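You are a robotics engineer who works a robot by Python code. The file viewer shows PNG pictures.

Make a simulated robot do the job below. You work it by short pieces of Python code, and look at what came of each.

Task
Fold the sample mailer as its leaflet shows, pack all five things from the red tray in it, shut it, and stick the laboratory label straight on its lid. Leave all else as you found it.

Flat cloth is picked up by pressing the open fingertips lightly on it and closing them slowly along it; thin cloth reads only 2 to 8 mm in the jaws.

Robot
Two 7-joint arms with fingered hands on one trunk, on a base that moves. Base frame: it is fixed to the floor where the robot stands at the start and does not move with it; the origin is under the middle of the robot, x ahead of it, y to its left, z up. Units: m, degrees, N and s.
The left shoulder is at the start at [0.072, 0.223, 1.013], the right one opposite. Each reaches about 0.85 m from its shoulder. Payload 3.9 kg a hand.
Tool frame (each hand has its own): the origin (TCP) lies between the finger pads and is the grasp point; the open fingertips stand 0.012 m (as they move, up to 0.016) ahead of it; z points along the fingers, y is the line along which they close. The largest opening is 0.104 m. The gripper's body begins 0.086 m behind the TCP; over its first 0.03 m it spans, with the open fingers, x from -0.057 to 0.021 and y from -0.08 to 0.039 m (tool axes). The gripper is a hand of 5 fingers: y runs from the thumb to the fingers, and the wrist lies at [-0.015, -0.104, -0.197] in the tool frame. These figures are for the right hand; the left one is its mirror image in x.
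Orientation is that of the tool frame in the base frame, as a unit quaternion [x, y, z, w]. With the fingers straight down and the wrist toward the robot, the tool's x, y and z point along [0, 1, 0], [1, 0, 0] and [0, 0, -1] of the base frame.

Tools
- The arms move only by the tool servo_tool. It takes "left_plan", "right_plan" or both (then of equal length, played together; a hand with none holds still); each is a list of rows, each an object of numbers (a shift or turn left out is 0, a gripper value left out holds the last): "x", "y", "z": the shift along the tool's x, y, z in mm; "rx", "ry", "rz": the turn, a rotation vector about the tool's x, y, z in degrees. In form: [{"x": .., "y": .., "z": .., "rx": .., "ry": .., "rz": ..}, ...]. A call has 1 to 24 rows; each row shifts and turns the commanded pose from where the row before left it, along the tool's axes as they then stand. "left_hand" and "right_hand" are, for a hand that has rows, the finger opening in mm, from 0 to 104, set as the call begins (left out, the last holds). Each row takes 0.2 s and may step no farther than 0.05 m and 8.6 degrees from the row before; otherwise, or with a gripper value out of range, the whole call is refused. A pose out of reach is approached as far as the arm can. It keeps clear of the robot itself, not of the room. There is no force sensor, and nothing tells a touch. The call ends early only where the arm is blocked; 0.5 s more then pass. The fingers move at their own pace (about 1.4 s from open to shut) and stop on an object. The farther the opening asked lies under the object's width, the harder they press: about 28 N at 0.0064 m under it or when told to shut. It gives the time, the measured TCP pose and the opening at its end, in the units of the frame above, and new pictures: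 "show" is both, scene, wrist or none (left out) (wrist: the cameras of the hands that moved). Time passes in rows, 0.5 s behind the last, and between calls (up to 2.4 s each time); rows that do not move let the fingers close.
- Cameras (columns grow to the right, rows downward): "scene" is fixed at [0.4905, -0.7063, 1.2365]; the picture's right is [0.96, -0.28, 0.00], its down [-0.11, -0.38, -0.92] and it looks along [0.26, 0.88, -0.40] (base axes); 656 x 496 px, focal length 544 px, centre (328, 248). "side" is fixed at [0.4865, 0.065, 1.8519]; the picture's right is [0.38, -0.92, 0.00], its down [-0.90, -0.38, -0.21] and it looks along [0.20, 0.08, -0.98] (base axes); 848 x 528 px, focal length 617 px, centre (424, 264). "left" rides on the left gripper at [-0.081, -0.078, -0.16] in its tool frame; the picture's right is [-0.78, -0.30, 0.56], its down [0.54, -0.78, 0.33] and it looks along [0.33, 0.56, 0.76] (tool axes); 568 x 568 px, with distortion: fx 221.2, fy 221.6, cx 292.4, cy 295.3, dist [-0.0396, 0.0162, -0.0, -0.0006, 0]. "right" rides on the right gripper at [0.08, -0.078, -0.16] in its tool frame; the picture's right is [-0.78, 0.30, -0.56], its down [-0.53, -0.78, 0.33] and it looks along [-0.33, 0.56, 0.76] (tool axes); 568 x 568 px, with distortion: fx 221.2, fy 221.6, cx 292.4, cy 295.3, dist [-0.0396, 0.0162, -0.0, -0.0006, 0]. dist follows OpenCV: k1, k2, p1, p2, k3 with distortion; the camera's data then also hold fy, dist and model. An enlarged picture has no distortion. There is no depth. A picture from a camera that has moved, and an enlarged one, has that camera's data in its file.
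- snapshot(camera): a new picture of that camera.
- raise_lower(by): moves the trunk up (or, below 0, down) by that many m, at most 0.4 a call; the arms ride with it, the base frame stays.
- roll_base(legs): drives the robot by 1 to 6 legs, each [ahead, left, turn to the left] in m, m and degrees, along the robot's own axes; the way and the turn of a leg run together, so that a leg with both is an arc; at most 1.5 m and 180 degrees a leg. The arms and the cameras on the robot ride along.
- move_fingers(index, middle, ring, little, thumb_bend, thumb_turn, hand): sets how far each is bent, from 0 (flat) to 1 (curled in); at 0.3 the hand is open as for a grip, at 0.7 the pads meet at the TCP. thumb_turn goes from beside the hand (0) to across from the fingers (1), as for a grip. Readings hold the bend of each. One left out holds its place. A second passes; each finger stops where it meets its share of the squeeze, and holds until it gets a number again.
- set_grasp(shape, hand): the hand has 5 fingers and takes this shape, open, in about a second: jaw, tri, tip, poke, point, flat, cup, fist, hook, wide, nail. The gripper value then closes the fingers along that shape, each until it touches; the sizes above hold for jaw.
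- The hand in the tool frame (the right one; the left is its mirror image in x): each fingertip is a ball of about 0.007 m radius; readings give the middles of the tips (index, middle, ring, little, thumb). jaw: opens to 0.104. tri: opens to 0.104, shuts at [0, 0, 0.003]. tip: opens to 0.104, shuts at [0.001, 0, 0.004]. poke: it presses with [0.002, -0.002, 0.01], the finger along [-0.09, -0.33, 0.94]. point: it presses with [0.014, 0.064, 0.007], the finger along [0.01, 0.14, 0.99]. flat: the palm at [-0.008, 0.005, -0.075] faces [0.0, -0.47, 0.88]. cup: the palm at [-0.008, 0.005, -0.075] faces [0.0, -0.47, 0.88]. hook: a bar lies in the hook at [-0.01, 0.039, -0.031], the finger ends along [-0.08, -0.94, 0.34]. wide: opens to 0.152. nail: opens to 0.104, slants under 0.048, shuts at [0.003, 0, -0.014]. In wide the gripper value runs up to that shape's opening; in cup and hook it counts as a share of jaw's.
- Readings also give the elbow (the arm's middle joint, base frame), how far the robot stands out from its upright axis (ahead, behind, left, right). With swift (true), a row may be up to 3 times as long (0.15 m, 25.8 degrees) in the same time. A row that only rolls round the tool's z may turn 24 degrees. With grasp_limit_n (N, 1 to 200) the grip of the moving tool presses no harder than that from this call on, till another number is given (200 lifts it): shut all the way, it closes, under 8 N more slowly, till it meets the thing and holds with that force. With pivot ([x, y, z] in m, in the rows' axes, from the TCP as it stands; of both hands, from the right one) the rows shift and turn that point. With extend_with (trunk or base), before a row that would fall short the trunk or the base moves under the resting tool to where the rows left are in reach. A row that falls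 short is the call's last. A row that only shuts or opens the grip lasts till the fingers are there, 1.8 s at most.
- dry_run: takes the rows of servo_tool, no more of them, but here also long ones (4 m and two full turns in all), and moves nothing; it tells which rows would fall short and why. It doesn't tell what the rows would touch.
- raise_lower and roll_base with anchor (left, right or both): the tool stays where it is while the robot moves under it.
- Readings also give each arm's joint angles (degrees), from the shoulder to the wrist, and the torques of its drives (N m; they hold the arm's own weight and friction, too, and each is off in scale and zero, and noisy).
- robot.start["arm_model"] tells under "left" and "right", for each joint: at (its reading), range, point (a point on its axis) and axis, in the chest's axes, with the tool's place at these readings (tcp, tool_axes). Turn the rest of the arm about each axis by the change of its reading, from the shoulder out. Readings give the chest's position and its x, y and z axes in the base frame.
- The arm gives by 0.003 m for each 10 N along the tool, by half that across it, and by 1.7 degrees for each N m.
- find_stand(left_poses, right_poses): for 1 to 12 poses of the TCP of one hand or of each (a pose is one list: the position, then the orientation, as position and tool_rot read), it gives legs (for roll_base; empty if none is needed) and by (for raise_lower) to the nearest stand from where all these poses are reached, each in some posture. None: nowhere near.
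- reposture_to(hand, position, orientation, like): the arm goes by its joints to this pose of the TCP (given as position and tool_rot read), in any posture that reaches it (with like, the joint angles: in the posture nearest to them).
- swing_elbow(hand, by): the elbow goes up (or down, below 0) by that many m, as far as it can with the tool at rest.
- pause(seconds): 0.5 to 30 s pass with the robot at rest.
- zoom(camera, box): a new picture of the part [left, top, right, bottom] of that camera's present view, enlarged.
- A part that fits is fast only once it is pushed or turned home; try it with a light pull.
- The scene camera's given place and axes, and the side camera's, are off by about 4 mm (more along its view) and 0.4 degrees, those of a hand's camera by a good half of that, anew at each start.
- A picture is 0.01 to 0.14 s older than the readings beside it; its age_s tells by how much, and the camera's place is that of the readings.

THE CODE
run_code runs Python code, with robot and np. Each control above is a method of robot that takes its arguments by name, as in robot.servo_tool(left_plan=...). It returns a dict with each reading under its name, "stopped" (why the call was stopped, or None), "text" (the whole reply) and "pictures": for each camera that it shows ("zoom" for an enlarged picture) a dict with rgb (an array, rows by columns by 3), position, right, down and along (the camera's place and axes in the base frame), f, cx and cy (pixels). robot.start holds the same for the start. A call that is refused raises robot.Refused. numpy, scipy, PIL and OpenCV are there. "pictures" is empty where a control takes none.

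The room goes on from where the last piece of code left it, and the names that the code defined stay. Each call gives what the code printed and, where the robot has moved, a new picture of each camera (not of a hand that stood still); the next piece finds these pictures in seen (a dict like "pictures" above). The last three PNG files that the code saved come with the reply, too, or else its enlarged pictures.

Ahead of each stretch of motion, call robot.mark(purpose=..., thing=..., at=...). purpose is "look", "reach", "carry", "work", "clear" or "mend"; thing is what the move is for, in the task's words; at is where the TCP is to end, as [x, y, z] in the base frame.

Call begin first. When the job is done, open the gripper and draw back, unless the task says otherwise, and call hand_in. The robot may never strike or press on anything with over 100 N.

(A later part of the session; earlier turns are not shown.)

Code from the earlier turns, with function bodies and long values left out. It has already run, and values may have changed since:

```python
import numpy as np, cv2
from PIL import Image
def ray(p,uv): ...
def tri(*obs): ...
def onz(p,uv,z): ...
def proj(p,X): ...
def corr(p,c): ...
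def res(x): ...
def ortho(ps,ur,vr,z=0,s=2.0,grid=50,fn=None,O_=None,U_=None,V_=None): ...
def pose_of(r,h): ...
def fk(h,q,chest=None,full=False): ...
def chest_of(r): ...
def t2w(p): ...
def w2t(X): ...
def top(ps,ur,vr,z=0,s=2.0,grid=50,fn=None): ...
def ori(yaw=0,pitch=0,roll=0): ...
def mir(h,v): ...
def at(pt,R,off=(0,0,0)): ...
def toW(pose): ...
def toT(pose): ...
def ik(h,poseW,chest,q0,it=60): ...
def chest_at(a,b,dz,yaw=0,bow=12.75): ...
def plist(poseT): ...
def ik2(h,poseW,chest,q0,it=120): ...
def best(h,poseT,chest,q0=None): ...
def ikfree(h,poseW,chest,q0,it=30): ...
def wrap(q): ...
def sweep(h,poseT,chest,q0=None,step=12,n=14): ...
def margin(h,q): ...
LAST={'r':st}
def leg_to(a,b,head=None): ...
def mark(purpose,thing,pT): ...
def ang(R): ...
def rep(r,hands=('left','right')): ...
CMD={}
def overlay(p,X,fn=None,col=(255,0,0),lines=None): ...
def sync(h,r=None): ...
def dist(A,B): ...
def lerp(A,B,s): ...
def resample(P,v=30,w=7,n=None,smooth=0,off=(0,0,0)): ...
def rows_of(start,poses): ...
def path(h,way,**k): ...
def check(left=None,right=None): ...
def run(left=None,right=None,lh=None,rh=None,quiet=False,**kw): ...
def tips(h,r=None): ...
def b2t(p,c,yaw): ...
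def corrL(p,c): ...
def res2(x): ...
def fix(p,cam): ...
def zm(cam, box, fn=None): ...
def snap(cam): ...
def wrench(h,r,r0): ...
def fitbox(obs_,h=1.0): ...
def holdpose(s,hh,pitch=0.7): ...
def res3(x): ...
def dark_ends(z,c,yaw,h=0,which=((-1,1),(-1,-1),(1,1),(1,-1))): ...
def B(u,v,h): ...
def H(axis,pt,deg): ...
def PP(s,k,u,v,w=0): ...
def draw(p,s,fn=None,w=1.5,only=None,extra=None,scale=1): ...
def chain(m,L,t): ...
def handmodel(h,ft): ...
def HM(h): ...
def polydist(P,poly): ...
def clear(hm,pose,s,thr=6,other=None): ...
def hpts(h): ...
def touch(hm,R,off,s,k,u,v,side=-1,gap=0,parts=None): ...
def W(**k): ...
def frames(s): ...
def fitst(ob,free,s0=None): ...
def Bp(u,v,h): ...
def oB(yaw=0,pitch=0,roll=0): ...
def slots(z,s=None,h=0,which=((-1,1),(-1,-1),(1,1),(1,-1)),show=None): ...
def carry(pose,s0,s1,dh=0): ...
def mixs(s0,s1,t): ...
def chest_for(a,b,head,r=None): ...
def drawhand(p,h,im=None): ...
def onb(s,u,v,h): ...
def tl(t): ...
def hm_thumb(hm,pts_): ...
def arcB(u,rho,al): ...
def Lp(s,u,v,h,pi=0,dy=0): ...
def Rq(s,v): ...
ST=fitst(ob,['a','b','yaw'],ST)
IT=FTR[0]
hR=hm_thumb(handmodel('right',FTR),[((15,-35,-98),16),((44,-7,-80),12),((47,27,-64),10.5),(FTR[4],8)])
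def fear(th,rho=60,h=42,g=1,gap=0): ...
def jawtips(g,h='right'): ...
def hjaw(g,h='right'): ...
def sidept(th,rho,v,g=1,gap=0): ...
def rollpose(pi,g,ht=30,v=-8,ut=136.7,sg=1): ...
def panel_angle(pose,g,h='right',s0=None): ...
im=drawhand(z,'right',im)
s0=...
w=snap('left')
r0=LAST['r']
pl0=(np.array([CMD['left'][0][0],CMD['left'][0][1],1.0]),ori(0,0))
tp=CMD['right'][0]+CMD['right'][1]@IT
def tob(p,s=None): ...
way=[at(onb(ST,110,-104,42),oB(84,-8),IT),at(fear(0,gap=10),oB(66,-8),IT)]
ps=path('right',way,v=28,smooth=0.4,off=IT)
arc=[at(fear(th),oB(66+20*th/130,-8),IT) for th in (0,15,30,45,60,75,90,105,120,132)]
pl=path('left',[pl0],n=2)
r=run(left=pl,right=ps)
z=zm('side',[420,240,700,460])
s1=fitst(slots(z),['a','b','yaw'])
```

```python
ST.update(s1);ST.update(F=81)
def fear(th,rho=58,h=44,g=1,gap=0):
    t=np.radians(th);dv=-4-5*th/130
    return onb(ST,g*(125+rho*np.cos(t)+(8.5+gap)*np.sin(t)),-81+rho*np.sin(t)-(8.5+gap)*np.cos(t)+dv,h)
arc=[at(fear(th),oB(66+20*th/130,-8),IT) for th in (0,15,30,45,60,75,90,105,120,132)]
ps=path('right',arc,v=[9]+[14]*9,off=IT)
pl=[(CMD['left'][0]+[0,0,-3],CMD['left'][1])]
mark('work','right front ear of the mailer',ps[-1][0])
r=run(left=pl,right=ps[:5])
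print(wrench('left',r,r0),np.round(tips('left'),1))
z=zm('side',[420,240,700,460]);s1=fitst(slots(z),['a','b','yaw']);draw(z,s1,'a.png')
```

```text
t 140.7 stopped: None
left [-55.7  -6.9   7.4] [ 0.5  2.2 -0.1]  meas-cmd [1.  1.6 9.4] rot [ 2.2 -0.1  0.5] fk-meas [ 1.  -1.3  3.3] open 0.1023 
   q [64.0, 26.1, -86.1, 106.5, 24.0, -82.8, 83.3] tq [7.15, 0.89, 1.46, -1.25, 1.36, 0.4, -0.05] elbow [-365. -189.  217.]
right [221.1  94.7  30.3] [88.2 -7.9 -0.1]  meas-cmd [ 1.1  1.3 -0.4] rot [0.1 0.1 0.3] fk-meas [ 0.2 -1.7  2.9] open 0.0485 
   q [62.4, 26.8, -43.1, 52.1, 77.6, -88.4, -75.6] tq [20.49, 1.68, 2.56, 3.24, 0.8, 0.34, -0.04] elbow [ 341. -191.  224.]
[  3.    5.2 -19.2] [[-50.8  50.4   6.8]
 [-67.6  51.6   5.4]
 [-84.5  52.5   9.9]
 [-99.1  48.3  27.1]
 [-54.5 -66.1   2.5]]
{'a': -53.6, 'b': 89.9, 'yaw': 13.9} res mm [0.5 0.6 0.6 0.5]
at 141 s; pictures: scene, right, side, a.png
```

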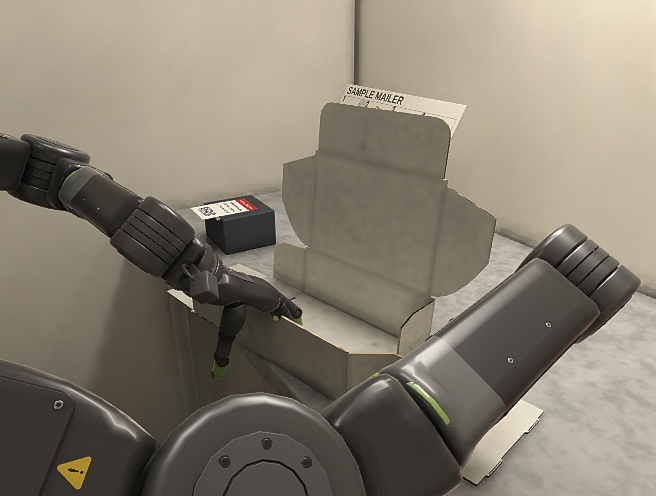

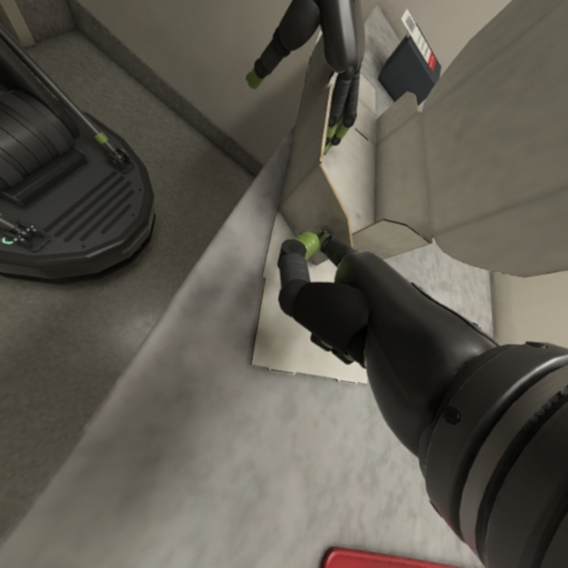

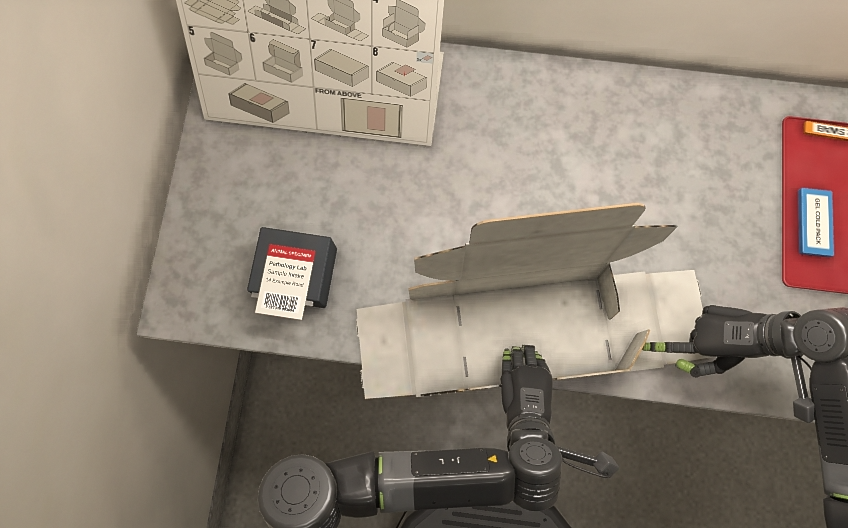

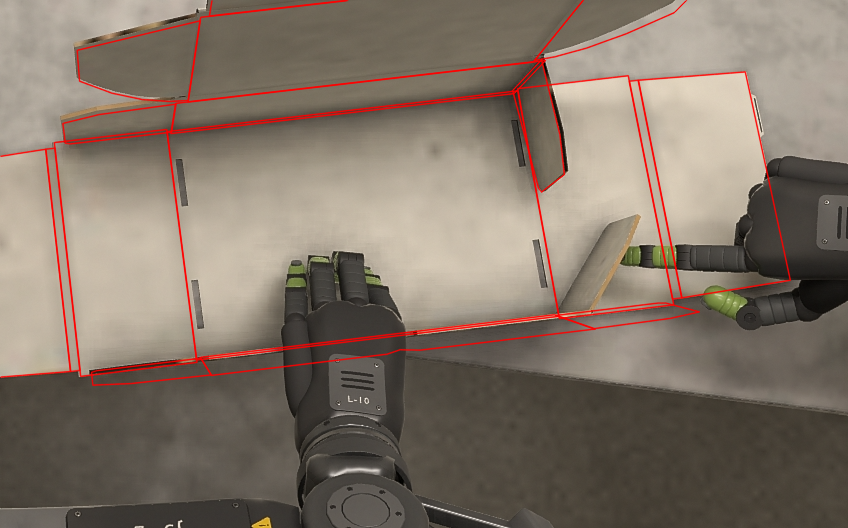

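```python
r=run(right=ps[5:],quiet=True)
z=zm('side',[420,240,700,460]);im=draw(z,W(FR=130,F=79));im=drawhand(z,'right',im);Image.fromarray(im).save('a.png')
rep(r)
```

```text
t 142.4 stopped: None
left [-56.2  -6.7   7.4] [ 0.5  2.2 -0.1]  meas-cmd [0.5 1.7 9.4] rot [ 2.2 -0.1  0.5] fk-meas [ 0.5 -1.1  1.6] open 0.1023 
   q [64.0, 26.1, -86.1, 106.5, 24.0, -82.9, 83.3] tq [7.4, 0.79, 1.29, -1.04, 1.25, 0.34, 0.01] elbow [-365. -189.  217.]
right [141.8 102.7  31.7] [100.1  -8.2  -0. ]  meas-cmd [-1.1  1.1  1. ] rot [ 0.1 -0.2 -0. ] fk-meas [ 0.8 -1.6 -0.4] open 0.049 
   q [66.8, 15.8, -46.2, 43.4, 75.7, -90.5, -82.9] tq [20.5, -0.14, 2.26, 3.75, 1.04, -0.07, -0.06] elbow [ 282. -163.  234.]
at 142 s; pictures: scene, right, side, a.png
```

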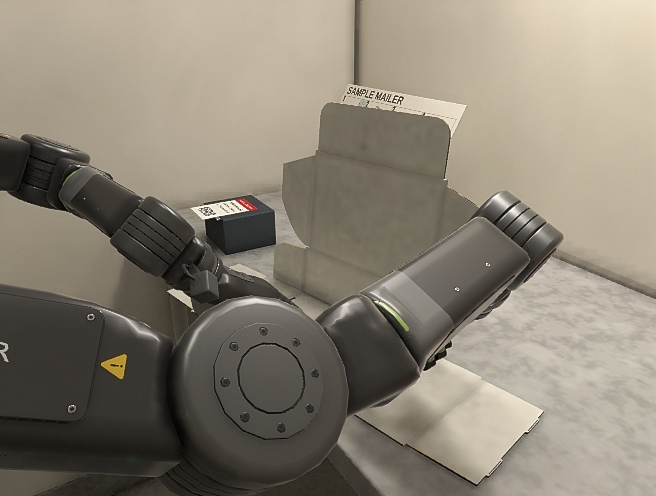

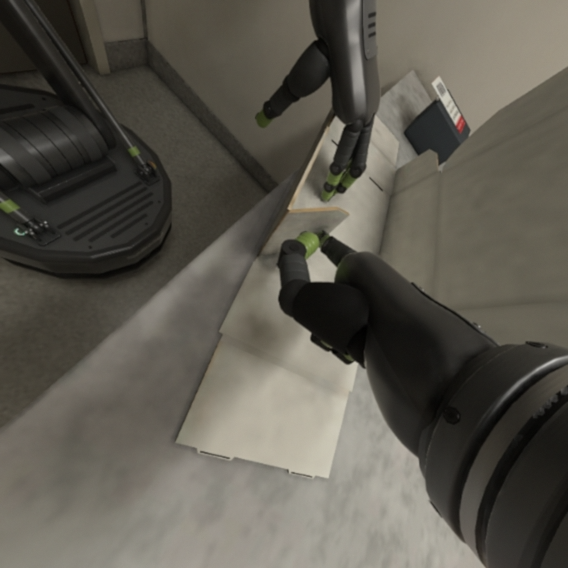

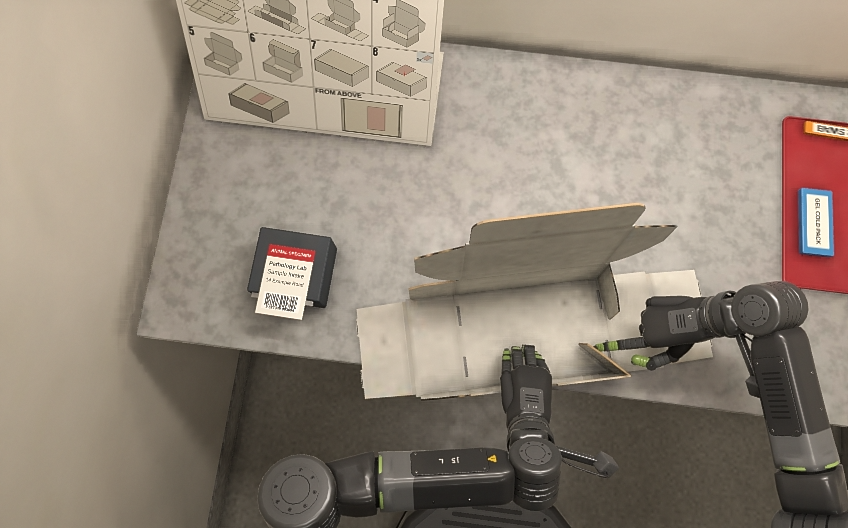

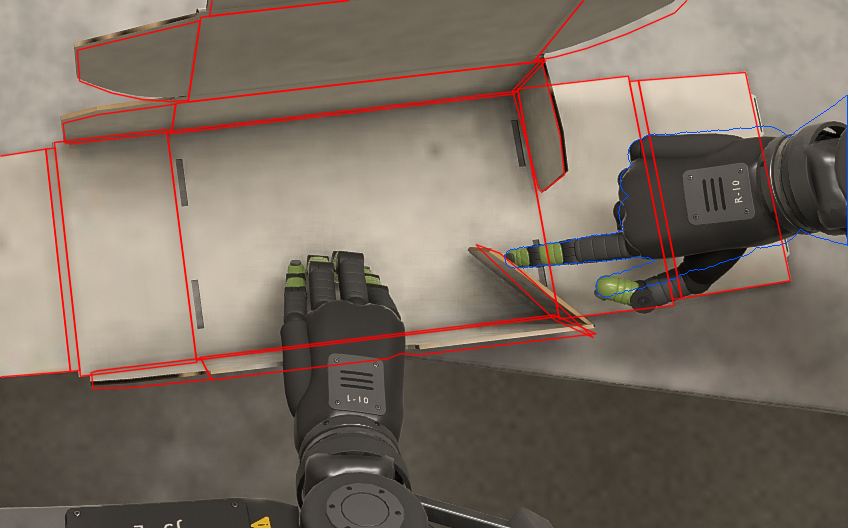

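```python
ST.update(F=81,FR=88,BR=87)
ITL=IT*[-1,1,1]
hL=(hR[0]*[-1,1,1,1],hR[1])
def disp(hm,pose):
    S,N=hm;C_=pose[0]+S[:,:3]@pose[1].T
    lo=np.array([-548,52,-10.]);hi=np.array([-415,208,78.]);d=np.linalg.norm(np.maximum(np.maximum(lo-C_,C_-hi),0),axis=1)-S[:,3];i=d.argmin()
    return ['DISP %s %.0f'%(N[i],d[i])] if d[i]<25 else []
def bear(th,rho=60,h=43,g=-1,gap=0):
    t=np.radians(th);dv=4+2*th/130
    return onb(ST,g*(125+rho*np.cos(t)+(8.5+gap)*np.sin(t)),81-rho*np.sin(t)+(8.5+gap)*np.cos(t)+dv,h)
# right: let go, rise, come over the front wall
wr=[at(fear(105),oB(82,-8),IT),at(fear(80,gap=4),oB(78,-8),IT),at(onb(ST,150,-30,115),oB(55,-5),IT),(onb(ST,75,-63,112),oB(15,0))]
pr=path('right',wr,v=[20,20,35,40],w=8,smooth=0.6)
wl=[(np.array([*CMD['left'][0][:2],104.]),ori(0,0)),(onb(ST,-130,-60,118),oB(-35,-2)),(onb(ST,-240,-15,112),oB(-65,-6))]
pl=path('left',wl,v=[30,42,42],w=8,smooth=0.5)
n=max(len(pl),len(pr));pl=path('left',wl,v=[30,42,42],w=8,smooth=0.5,n=n);pr=path('right',wr,v=[20,20,35,40],w=8,smooth=0.6,n=n)
hJL=hjaw(104,'left')
for a,b in zip(pl,pr): print(np.round(tob(a[0])),clear(hJL,a,ST,8),disp(hJL,a),'|',np.round(tob(b[0])),clear(hR,b,ST,8,(hJL,a)))
check(left=pl,right=pr)
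ch=chest_of(LAST['r'])
BE=[(th,at(bear(th),oB(-92+24*th/130,-8),ITL)) for th in (0,30,60,90,131)]
for th,p in BE: print(th,best('left',p,ch)[:2],clear(hL,p,W(BL=th),8),disp(hL,p))
FE=[(th,at(fear(th,g=-1),oB(-66-20*th/130,-8),ITL)) for th in (0,30,60,90,131)]
for th,p in FE: print(th,best('left',p,ch)[:2],clear(hL,p,W(BL=87,FL=th),8),disp(hL,p))
LF=[(th,at(sidept(th,60,v,-1),oB(-y,pi),ITL)) for th,v,y,pi in ((0,-62,40,34),(20,-62,42,32),(45,-55,48,26),(70,-48,58,18),(90,-45,68,12))]
for th,p in LF: print('lift',th,best('left',p,ch)[:2],clear(hL,p,W(BL=88,FL=88,SL=th),8),disp(hL,p))
for pi,g in ((60,90),(45,80),(30,65),(15,45),(0,28),(-5,8)):
    p=rollpose(pi,g,sg=-1);print('roll',pi,best('left',p,ch)[:2],disp(hjaw(g,'left'),p))
```

```text
[-26. -95.  25.] [] [] | [213. -34.  31.] ['FR:idxM -8']
[-26. -95.  52.] [] [] | [232. -37.  31.] ['FR:idxT -5']
[-26. -95.  80.] [] [] | [245. -44.  36.] []
[-35. -92. 102.] [] [] | [245. -55.  55.] []
[-65. -82. 109.] [] [] | [241. -67.  78.] []
[-101.  -70.  114.] [] [] | [230. -75.  95.] []
[-134.  -58.  117.] [] [] | [202. -74. 100.] []
[-161.  -47.  116.] [] [] | [170. -71. 103.] []
[-187.  -37.  115.] [] [] | [139. -68. 106.] []
[-214.  -26.  113.] [] [] | [107. -66. 109.] []
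[-240.  -15.  112.] [] [] | [ 75. -63. 112.] []
left every row is in reach
left 
right every row is in reach
right 
0 (16, array([ 75.,  25., -53.,  18.,  87., -84., -92.])) ['BL:idxM -1'] []
30 (38, array([ 66.,  41., -59.,  53.,  94., -77., -69.])) ['BL:idxT 1'] []
60 (42, array([ 61.,  47., -57.,  70.,  90., -72., -54.])) ['BL:idxT 1'] []
90 (46, array([ 58.,  48., -57.,  79.,  85., -69., -40.])) ['BL:idxT 0'] []
131 (48, array([ 59.,  44., -59.,  83.,  78., -66., -24.])) ['BL:idxT -2'] []
0 (28, array([ 30.,  68., -39., 116.,  76., -62., -16.])) ['FL:idxT -3'] []
30 (37, array([ 38.,  64., -44., 106.,  81., -65., -26.])) ['FL:idxT -2'] []
60 (46, array([ 47.,  58., -50.,  98.,  83., -67., -33.])) ['FL:idxT -0'] []
90 (46, array([ 53.,  53., -55.,  92.,  85., -69., -38.])) ['FL:idxT -0'] []
131 (45, array([ 58.,  48., -60.,  89.,  86., -69., -41.])) ['FL:idxT -2'] []
lift 0 (41, array([-12.,  47., -22., 103.,  19.,   1.,  18.])) ['SL:idxM -0', 'GL:idxM 1', 'IL:idxM 4'] []
lift 20 (36, array([-11.,  52., -23., 107.,  26.,  -3.,  15.])) ['SL:idxT 0', 'GL:idxM 6'] []
lift 45 (33, array([ -0.,  62., -30., 111.,  52., -10.,  -1.])) ['SL:idxT 0'] []
lift 70 (35, array([ 10.,  61., -28., 109.,  79., -31., -28.])) ['SL:idxT -0'] []
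lift 90 (40, array([ 22.,  56., -30., 103.,  85., -48., -37.])) ['FL:idxT 2', 'SL:idxT -0'] []
roll 60 (36, array([ 33.,  23., -11.,  60., 122., -79., -93.])) ['DISP wrist -5']
roll 45 (44, array([ 36.,  29., -21.,  68., 115., -70., -83.])) []
roll 30 (49, array([ 42.,  34., -33.,  74., 107., -65., -71.])) []
roll 15 (50, array([ 50.,  37., -46.,  76.,  97., -64., -59.])) []
roll 0 (47, array([ 60.,  36., -59.,  77.,  89., -67., -48.])) []
roll -5 (46, array([ 63.,  36., -63.,  77.,  88., -69., -45.])) []
at 142 s; pictures: scene, side
```

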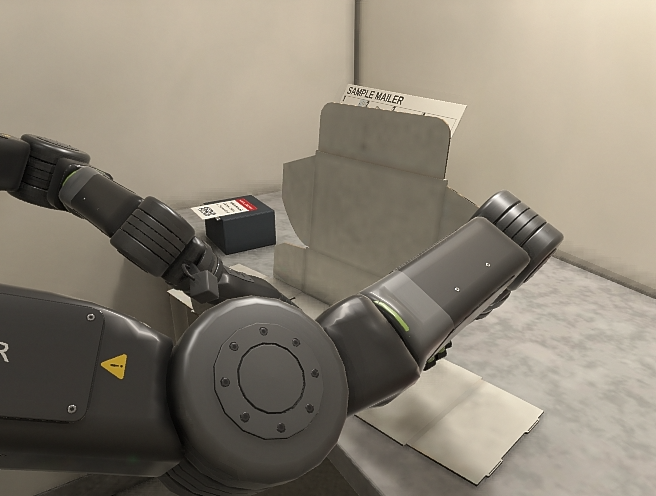

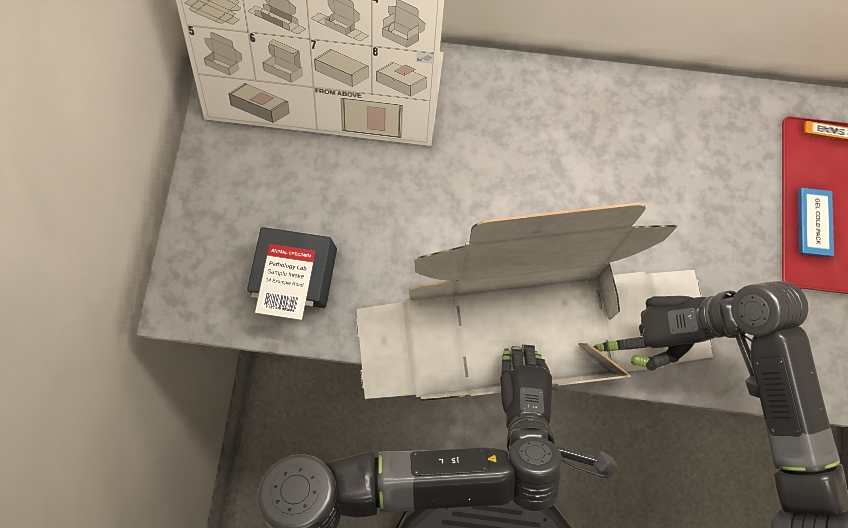

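```python
pr=path('right',wr,v=[18,18,35,36],w=8,smooth=0.6,n=13)
pl=[CMD['left']]*2+path('left',wl,v=[30,42,42],w=8,smooth=0.5,n=11)
for a,b in zip(pl,pr): print(clear(hJL,a,ST,5),'|',clear(hR,b,ST,5,(hJL,a)))
mark('reach','mailer floor (right hand) and left back ear (left hand)',pl[-1][0])
r=run(left=pl,right=pr,quiet=True)
r=robot.set_grasp(shape='flat',hand='left')
r=robot.move_fingers(index=0,middle=1,ring=1,little=1,thumb_bend=1,hand='left')
r=robot.set_grasp(shape='jaw',hand='right');rep(r)
print(r['left_bend'],r['left_fingertips'],r['right_bend'],r['right_fingertips'])
z=zm('side',[400,220,700,460]);s1=fitst(slots(z),['a','b','yaw']);draw(z,s1,'a.png')
```

```text
['base:ringT -8', 'F:palm -10', 'table:idxT -7'] | ['FR:idxM -9']
['base:ringT -8', 'F:palm -10', 'table:idxT -7'] | ['FR:idxT -8']
[] | ['FR:idxT 2']
[] | []
[] | []
[] | []
[] | []
[] | []
[] | []
[] | []
[] | []
[] | []
[] | []
t 149.5 stopped: None
left [-281.9   20.3  109.9] [-51.3  -5.7  -0.4]  meas-cmd [ 1.1  2.4 -2.1] rot [-0.2 -0.5 -0.2] fk-meas [ 0.1 -3.4  3.1] open 0.0507 
   q [73.7, 59.8, -72.1, 96.0, 90.7, -62.7, -18.7] tq [14.12, 2.68, 7.83, 0.93, 0.21, 0.53, 0.06] elbow [-512. -279.  309.]
right [ 34.1  50.9 111.3] [28.9 -0.1 -0. ]  meas-cmd [-0.2  4.3 -0.7] rot [-0.1 -0.1  0.1] fk-meas [ 0.  -3.6  1.8] open 0.0909 
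   q [53.7, 20.9, -46.0, 99.3, 39.0, -84.1, 22.5] tq [17.8, 0.16, 3.48, 3.5, -0.26, 0.76, -0.06] elbow [ 307. -204.  180.]
[0.0, 0.85, 0.87, 0.88, 1.0, 0.35] [[-0.0118, 0.0959, -0.0254], [0.0106, -0.0213, -0.0247], [0.0234, -0.0248, -0.0342], [0.0363, -0.021, -0.0411], [-0.0378, 0.0427, -0.0537]] [0.29, 0.36, 0.37, 0.39, 0.33, 0.9] [[0.0068, 0.0605, 0.0017], [-0.0107, 0.0508, 0.0042], [-0.0269, 0.0486, 0.0022], [-0.0431, 0.049, -0.0154], [0.0081, -0.0529, 0.003]]
{'a': -54.1, 'b': 89.8, 'yaw': 13.8} res mm [0.4 0.4]
at 150 s; pictures: scene, right, left, side, a.png
```

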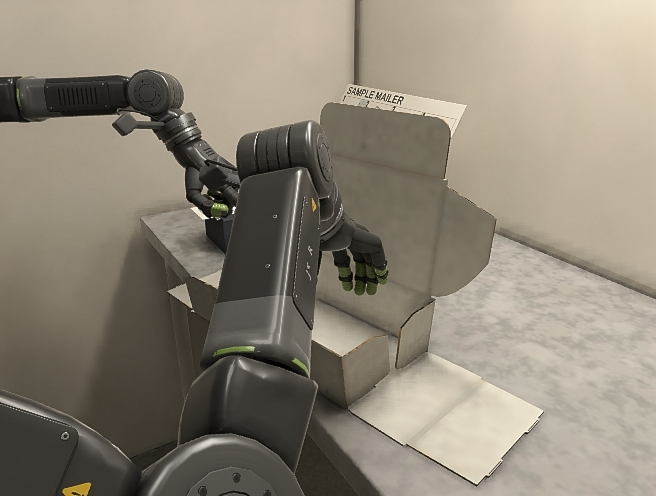

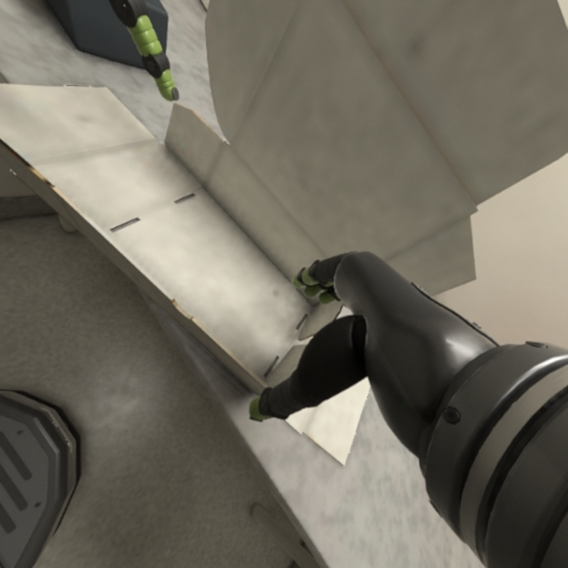

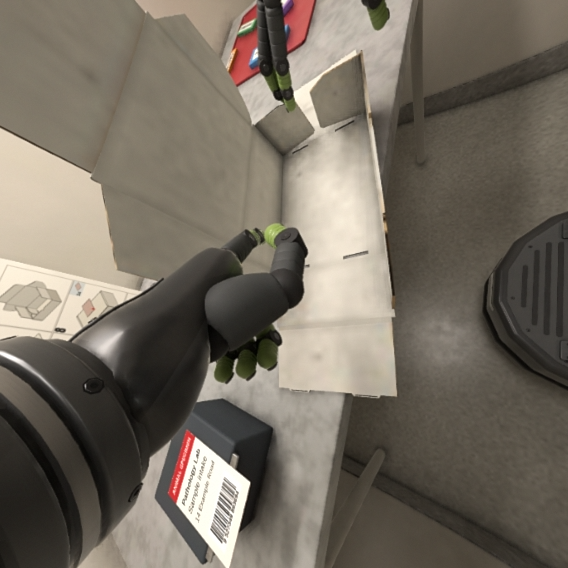

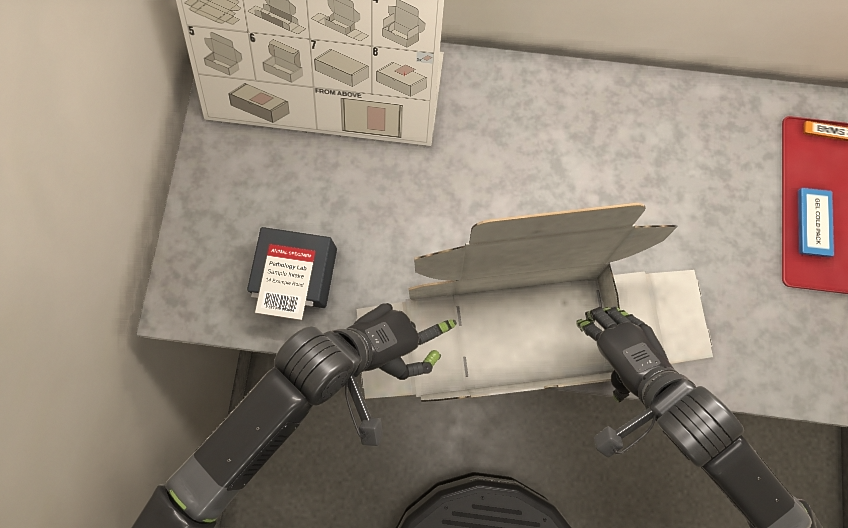

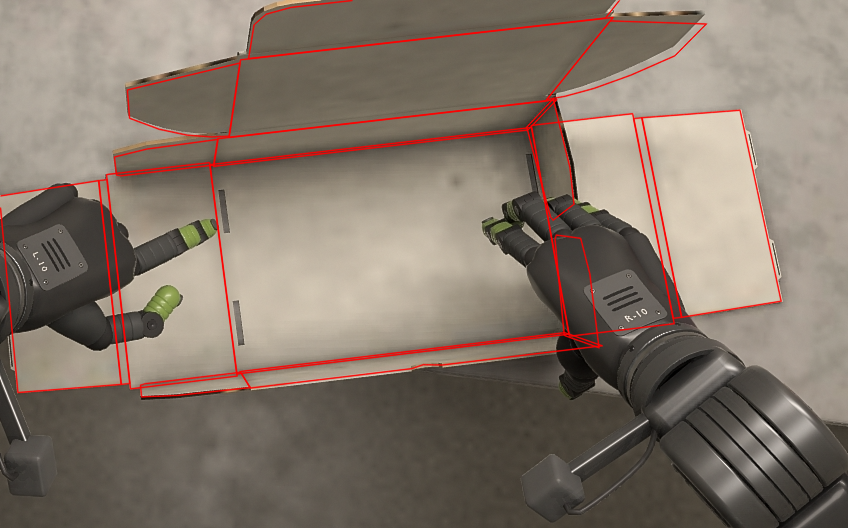

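```python
r0R=LAST['r']
hJR=hjaw(104,'right')
wr=[(onb(ST,32,-64,92),oB(3,0)),(onb(ST,25,-64,40),oB(0,0)),(onb(ST,25,-64,14),oB(0,0)),(onb(ST,25,-64,-1),oB(0,0))]
wl=[at(onb(ST,-205,50,112),oB(-80,-8),ITL),at(onb(ST,-212,100,90),oB(-88,-8),ITL),at(onb(ST,-203,108,58),oB(-90,-8),ITL),at(bear(0,gap=6),oB(-90,-8),ITL)]
pr=path('right',wr,v=[28,26,16,8],smooth=0.4)
pl=path('left',wl,v=[24,24,20,12],smooth=0.4,n=len(pr),off=ITL)
for a,b in zip(pl,pr): print(np.round(tob(a[0]+a[1]@ITL)),clear(hL,a,ST,10),disp(hL,a),'|',np.round(tob(b[0])),clear(hJR,b,ST,6,(hL,a)))
check(left=pl,right=pr)
```

```text
[-167.   29.  122.] [] [] | [ 52. -64. 101.] []
[-190.   42.  116.] [] [] | [ 33. -64.  88.] []
[-206.   59.  108.] [] [] | [ 29. -64.  66.] []
[-210.   84.   97.] [] [] | [ 26. -64.  44.] []
[-210.  102.   83.] [] [] | [ 25. -64.  27.] ['F:thB -1']
[-204.  107.   62.] [] ['DISP ringT 20'] | [ 25. -64.  14.] ['base:midT 3', 'F:thB -7']
[-195.  104.   51.] ['BL:idxT 9'] [] | [ 25. -64.   6.] ['base:midT -5', 'F:thB -10', 'table:midT -2']
[-185.  100.   43.] ['BL:idxM 5'] [] | [ 25. -64.  -1.] ['base:ringT -8', 'F:thB -12', 'table:idxT -7']
left every row is in reach
left 
right every row is in reach
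right
at 152 s; pictures: scene, side
```

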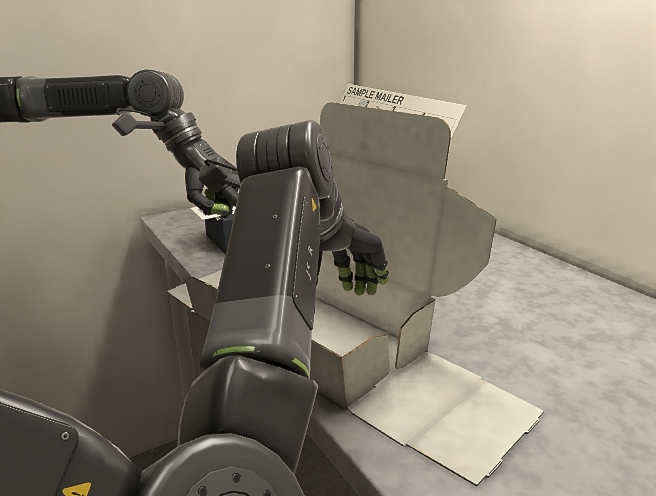

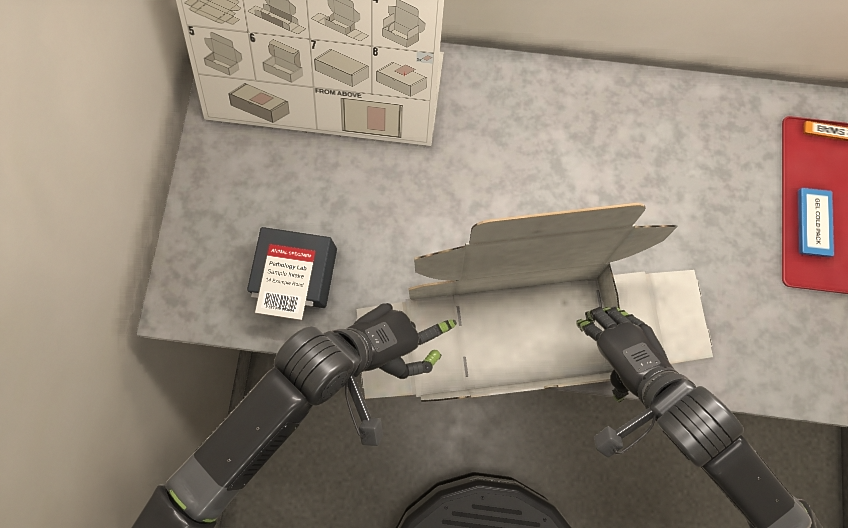

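```python
wr=[(onb(ST,32,-74,92),oB(3,0)),(onb(ST,25,-77,40),oB(0,0)),(onb(ST,25,-77,14),oB(0,0)),(onb(ST,25,-77,-1),oB(0,0))]
pr=path('right',wr,v=[28,26,16,8],smooth=0.4,n=8)
print([clear(hJR,b,ST,6) for b in pr[-3:]])
r=run(left=pl,right=pr,rh=104)
print(wrench('right',r,r0R),np.round(tips('right'),1),np.round(tob(tips('left'))), r['left_bend'])
z=zm('side',[330,220,630,460]);s1=fitst(slots(z),['a','b','yaw']);im=draw(z,s1);Image.fromarray(drawhand(z,'left',im)).save('a.png')
w=snap('left');draw(w,s1,'b.png',scale=1.5)
```

```text
[['base:midT 3', 'F:thB 5'], ['base:midT -5', 'F:thB 2', 'table:midT -2'], ['base:ringT -8', 'F:palm -1', 'table:idxT -7']]
t 157.2 stopped: None
left [-355.7  132.7   29.2] [-76.3  -7.8  -0.1]  meas-cmd [ 1.8  2.6 -0.5] rot [-0.1 -0.2 -0.2] fk-meas [-1.4 -2.8  1.6] open 0.0512 
   q [77.6, 27.2, -70.5, 19.7, 103.3, -80.1, -89.5] tq [20.29, 1.05, 3.08, 1.29, 0.55, -0.13, 0.02] elbow [-373. -163.  291.]
right [-12.8  24.1   7.5] [13.9  2.6 -0.2]  meas-cmd [-2.   3.1  8.5] rot [2.6 0.4 0. ] fk-meas [ 0.7 -1.5  1. ] open 0.1012 
   q [42.4, 14.5, -54.8, 97.7, 14.3, -79.3, 43.4] tq [7.04, 1.3, -1.25, -1.11, 1.05, -0.73, -0.11] elbow [ 275. -241.  121.]
[ -2.3  -2.5 -18.7] [[-32.5  80.2   8.2]
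 [-16.1  82.6   6.3]
 [ -0.4  87.8  10.3]
 [ 15.5  88.7  28.8]
 [  1.3 -33.7   3.3]] [[-185.  102.   41.]
 [-282.  125.   86.]
 [-284.  139.   93.]
 [-285.  153.   97.]
 [-231.   74.   79.]] [0.0, 1.0, 1.0, 1.0, 1.0, 0.27]
{'a': -53.6, 'b': 90.0, 'yaw': 13.8} res mm [0.6 0.7 0.6 0.6]
at 157 s; pictures: scene, right, left, side, a.png, b.png
```

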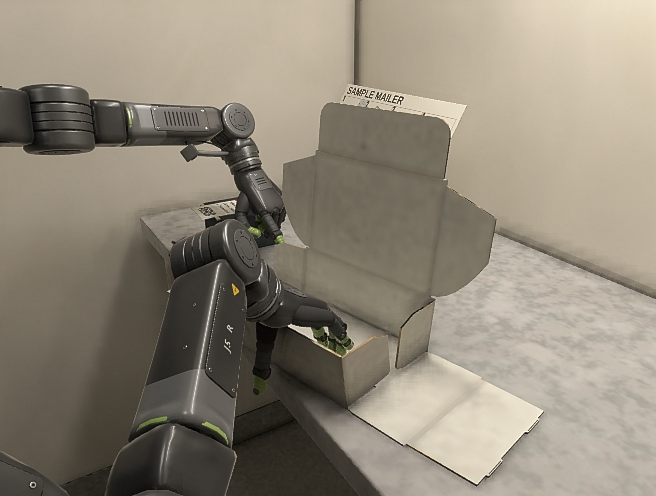

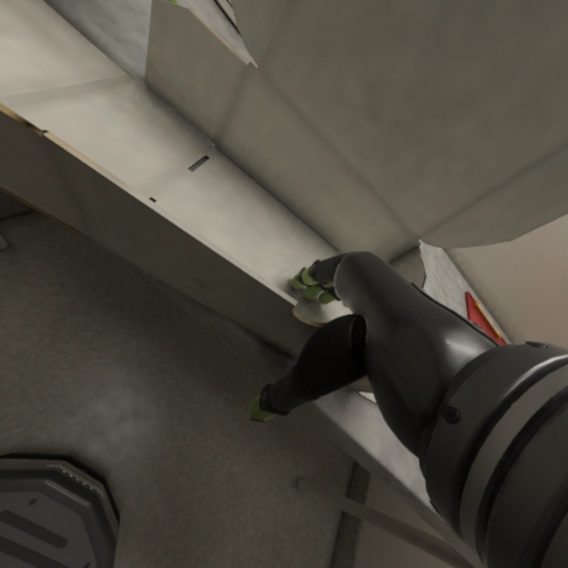

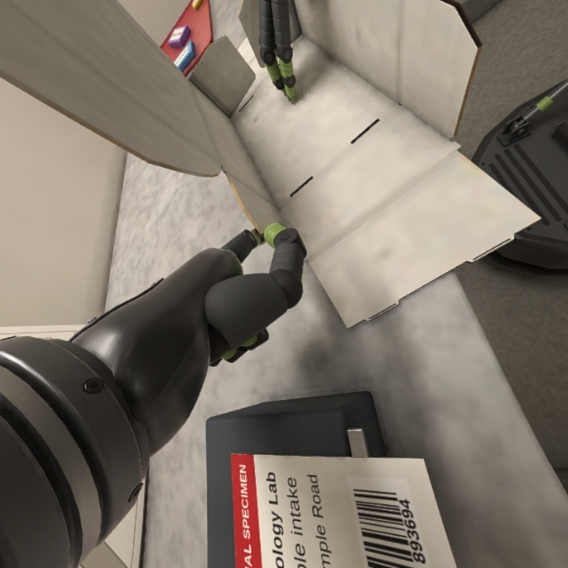

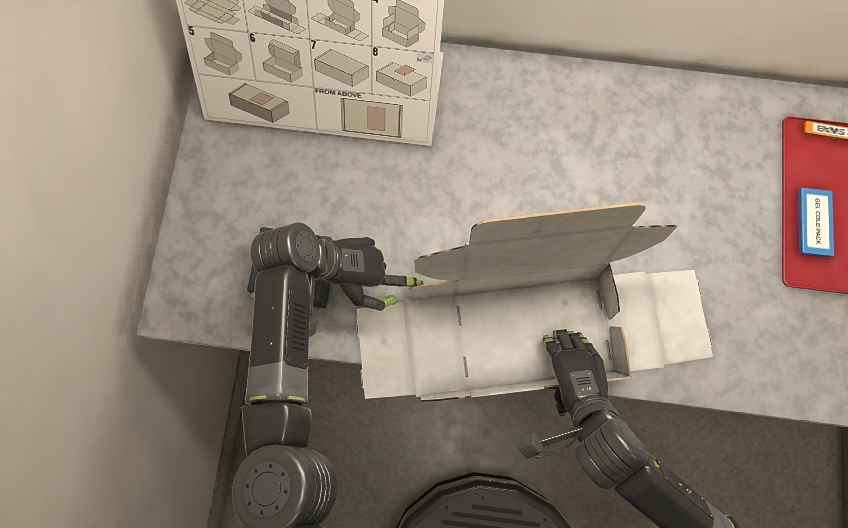

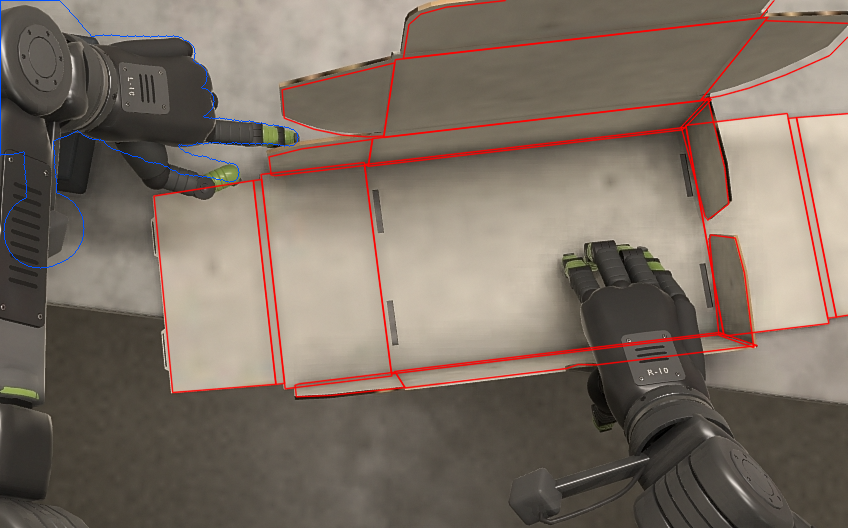

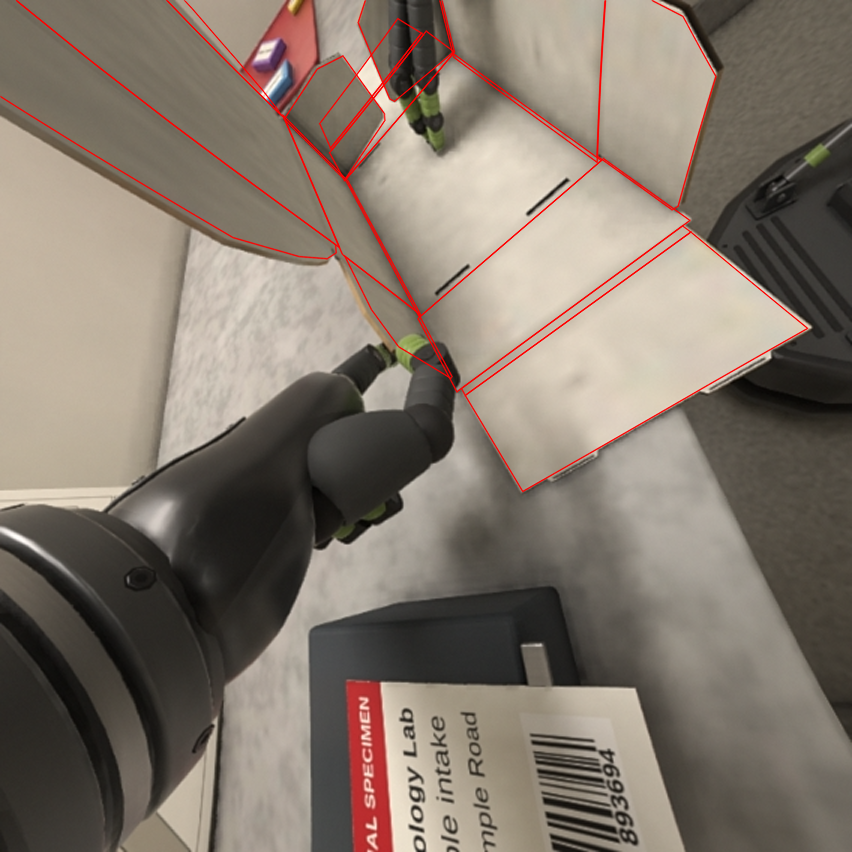

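```python
lab1=w; ST.update(s1)
arc=[at(bear(th),oB(-90+22*th/130,-8),ITL) for th in (0,15,30,45,60,75,90,105,120,132)]
ps=path('left',arc,v=[8]+[15]*9,off=ITL)
print([disp(hL,p) for p in ps]);check(left=ps)
mark('work','left back ear of the mailer',ps[-1][0])
r=run(left=ps)
z=zm('side',[330,220,630,460]);s1=fitst(slots(z),['a','b','yaw'],W(BL=131));im=draw(z,s1);Image.fromarray(drawhand(z,'left',im)).save('a.png')
```

```text
[[], [], [], [], [], [], [], [], [], []]
left every row is in reach
left 
t 160.6 stopped: None
left [-238.6   55.8   28.1] [-54.1  -7.8  -0.2]  meas-cmd [ 0.7  1.4 -1.6] rot [-0.1 -0.2 -0.3] fk-meas [-1.3 -2.4  1.2] open 0.0539 
   q [69.1, 47.0, -75.5, 83.0, 85.5, -57.8, -22.7] tq [16.38, 2.36, 7.6, 1.62, 0.21, 0.58, 0.1] elbow [-463. -235.  271.]
{'a': -53.5, 'b': 88.5, 'yaw': 15.0} res mm [1.2 1.7 0.4]
at 161 s; pictures: scene, left, side, a.png
```

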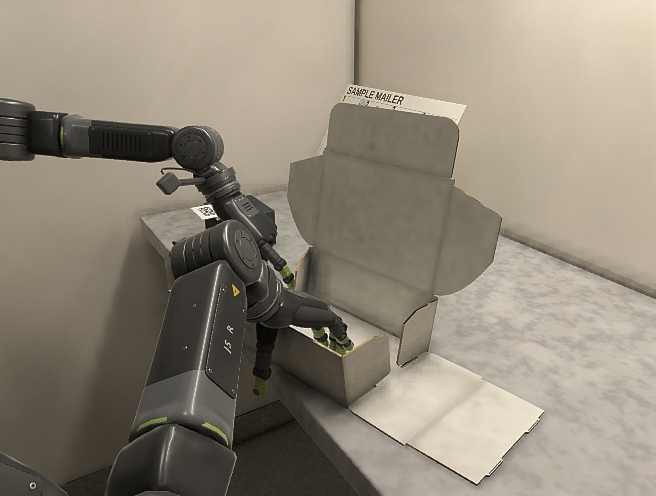

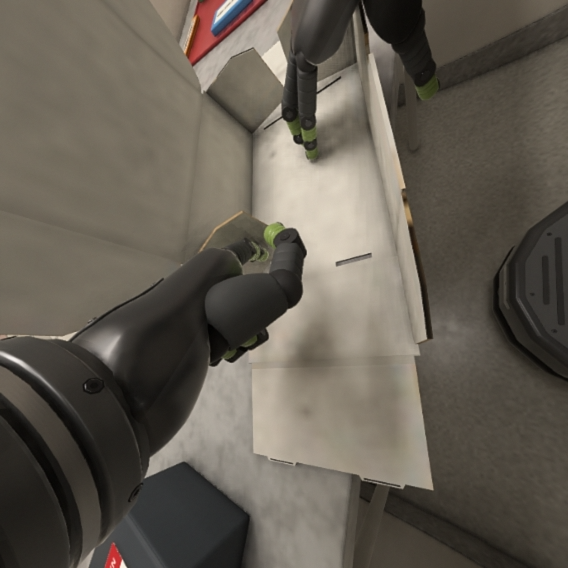

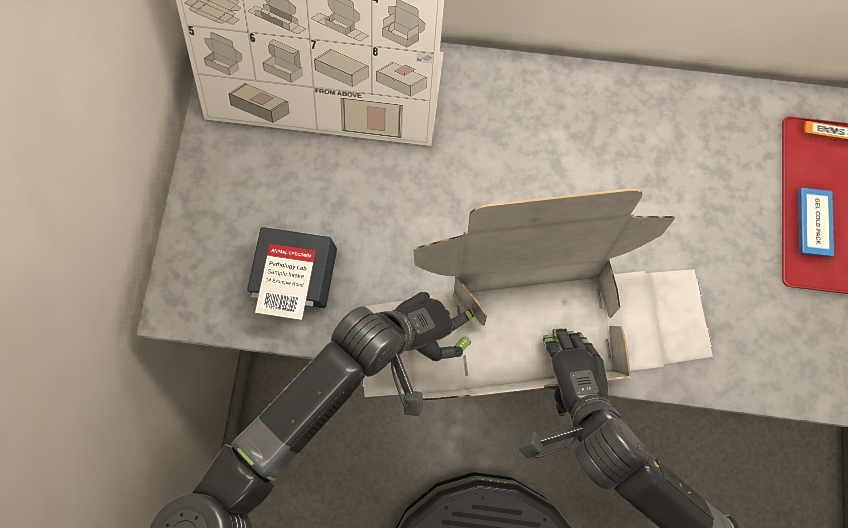

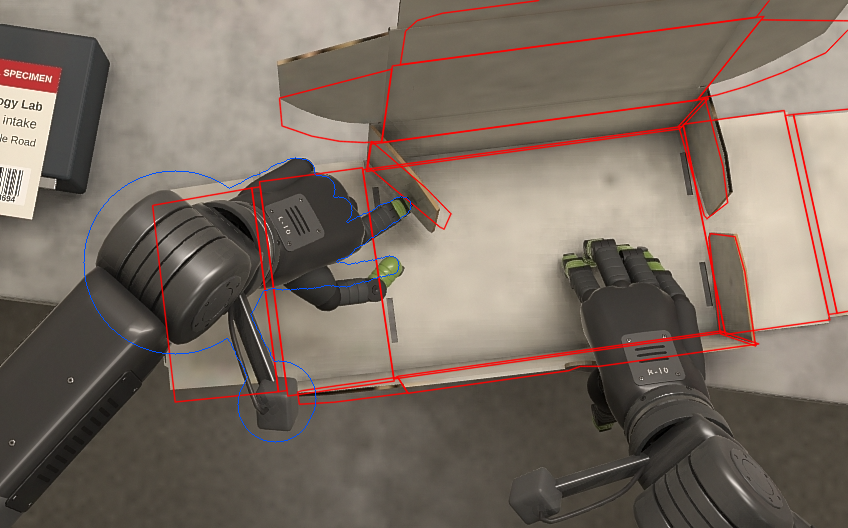

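```python
print(LAST['r']['left_fingertips'][0],LAST['r']['left_bend'])
ST.update(BL=80)
way=[at(bear(100),oB(-70,-8),ITL),at(bear(70,gap=3),oB(-70,-8),ITL),at(onb(ST,-215,-35,52),oB(-66,-8),ITL),at(onb(ST,-220,-95,50),oB(-64,-8),ITL),at(onb(ST,-200,-112,46),oB(-66,-8),ITL),at(fear(0,g=-1,gap=10),oB(-66,-8),ITL)]
ps=path('left',way,v=[22,25,35,30,24,16],smooth=0.3,off=ITL)
for p in ps: print(np.round(tob(p[0]+p[1]@ITL)),clear(hL,p,ST,10),disp(hL,p))
check(left=ps)
mark('reach','left front ear of the mailer',ps[-1][0])
r=run(left=ps)
print(wrench('right',r,r0R))
z=zm('side',[330,220,630,460]);s1=fitst(slots(z),['a','b','yaw']);im=draw(z,s1);Image.fromarray(drawhand(z,'left',im)).save('a.png')
w=snap('left');draw(w,s1,'b.png',scale=1.5)
```

```text
[-0.0027, 0.0862, -0.0159] [0.1, 1.0, 1.0, 1.0, 1.0, 0.27]
[-112.   30.   43.] ['BL:idxM -8'] []
[-134.   28.   43.] ['BL:idxT -7'] []
[-157.   30.   43.] [] []
[-179.    7.   47.] [] []
[-202.  -19.   50.] [] []
[-216.  -47.   52.] [] []
[-218.  -76.   51.] [] []
[-214. -100.   49.] ['FL:idxT 8'] []
[-197. -110.   46.] [] []
[-183. -103.   44.] ['FL:idxT 7'] []
left every row is in reach
left 
t 163.2 stopped: None
left [-292.3 -105.    31.1] [-52.2  -7.9   0.1]  meas-cmd [1.1 1.3 0.4] rot [ 0.1 -0.  -0.1] fk-meas [-0.  -3.  -0.1] open 0.0514 
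   q [61.1, 75.2, -77.7, 118.4, 79.2, -49.1, -10.3] tq [9.09, 5.24, 7.03, 1.78, 0.13, 0.65, 0.02] elbow [-550. -362.  312.]
[ -2.2  -4.4 -17.5]
{'a': -54.4, 'b': 92.5, 'yaw': 13.2} res mm [15.2  2.   0.3  0.9]
at 163 s; pictures: scene, left, side, a.png, b.png
```

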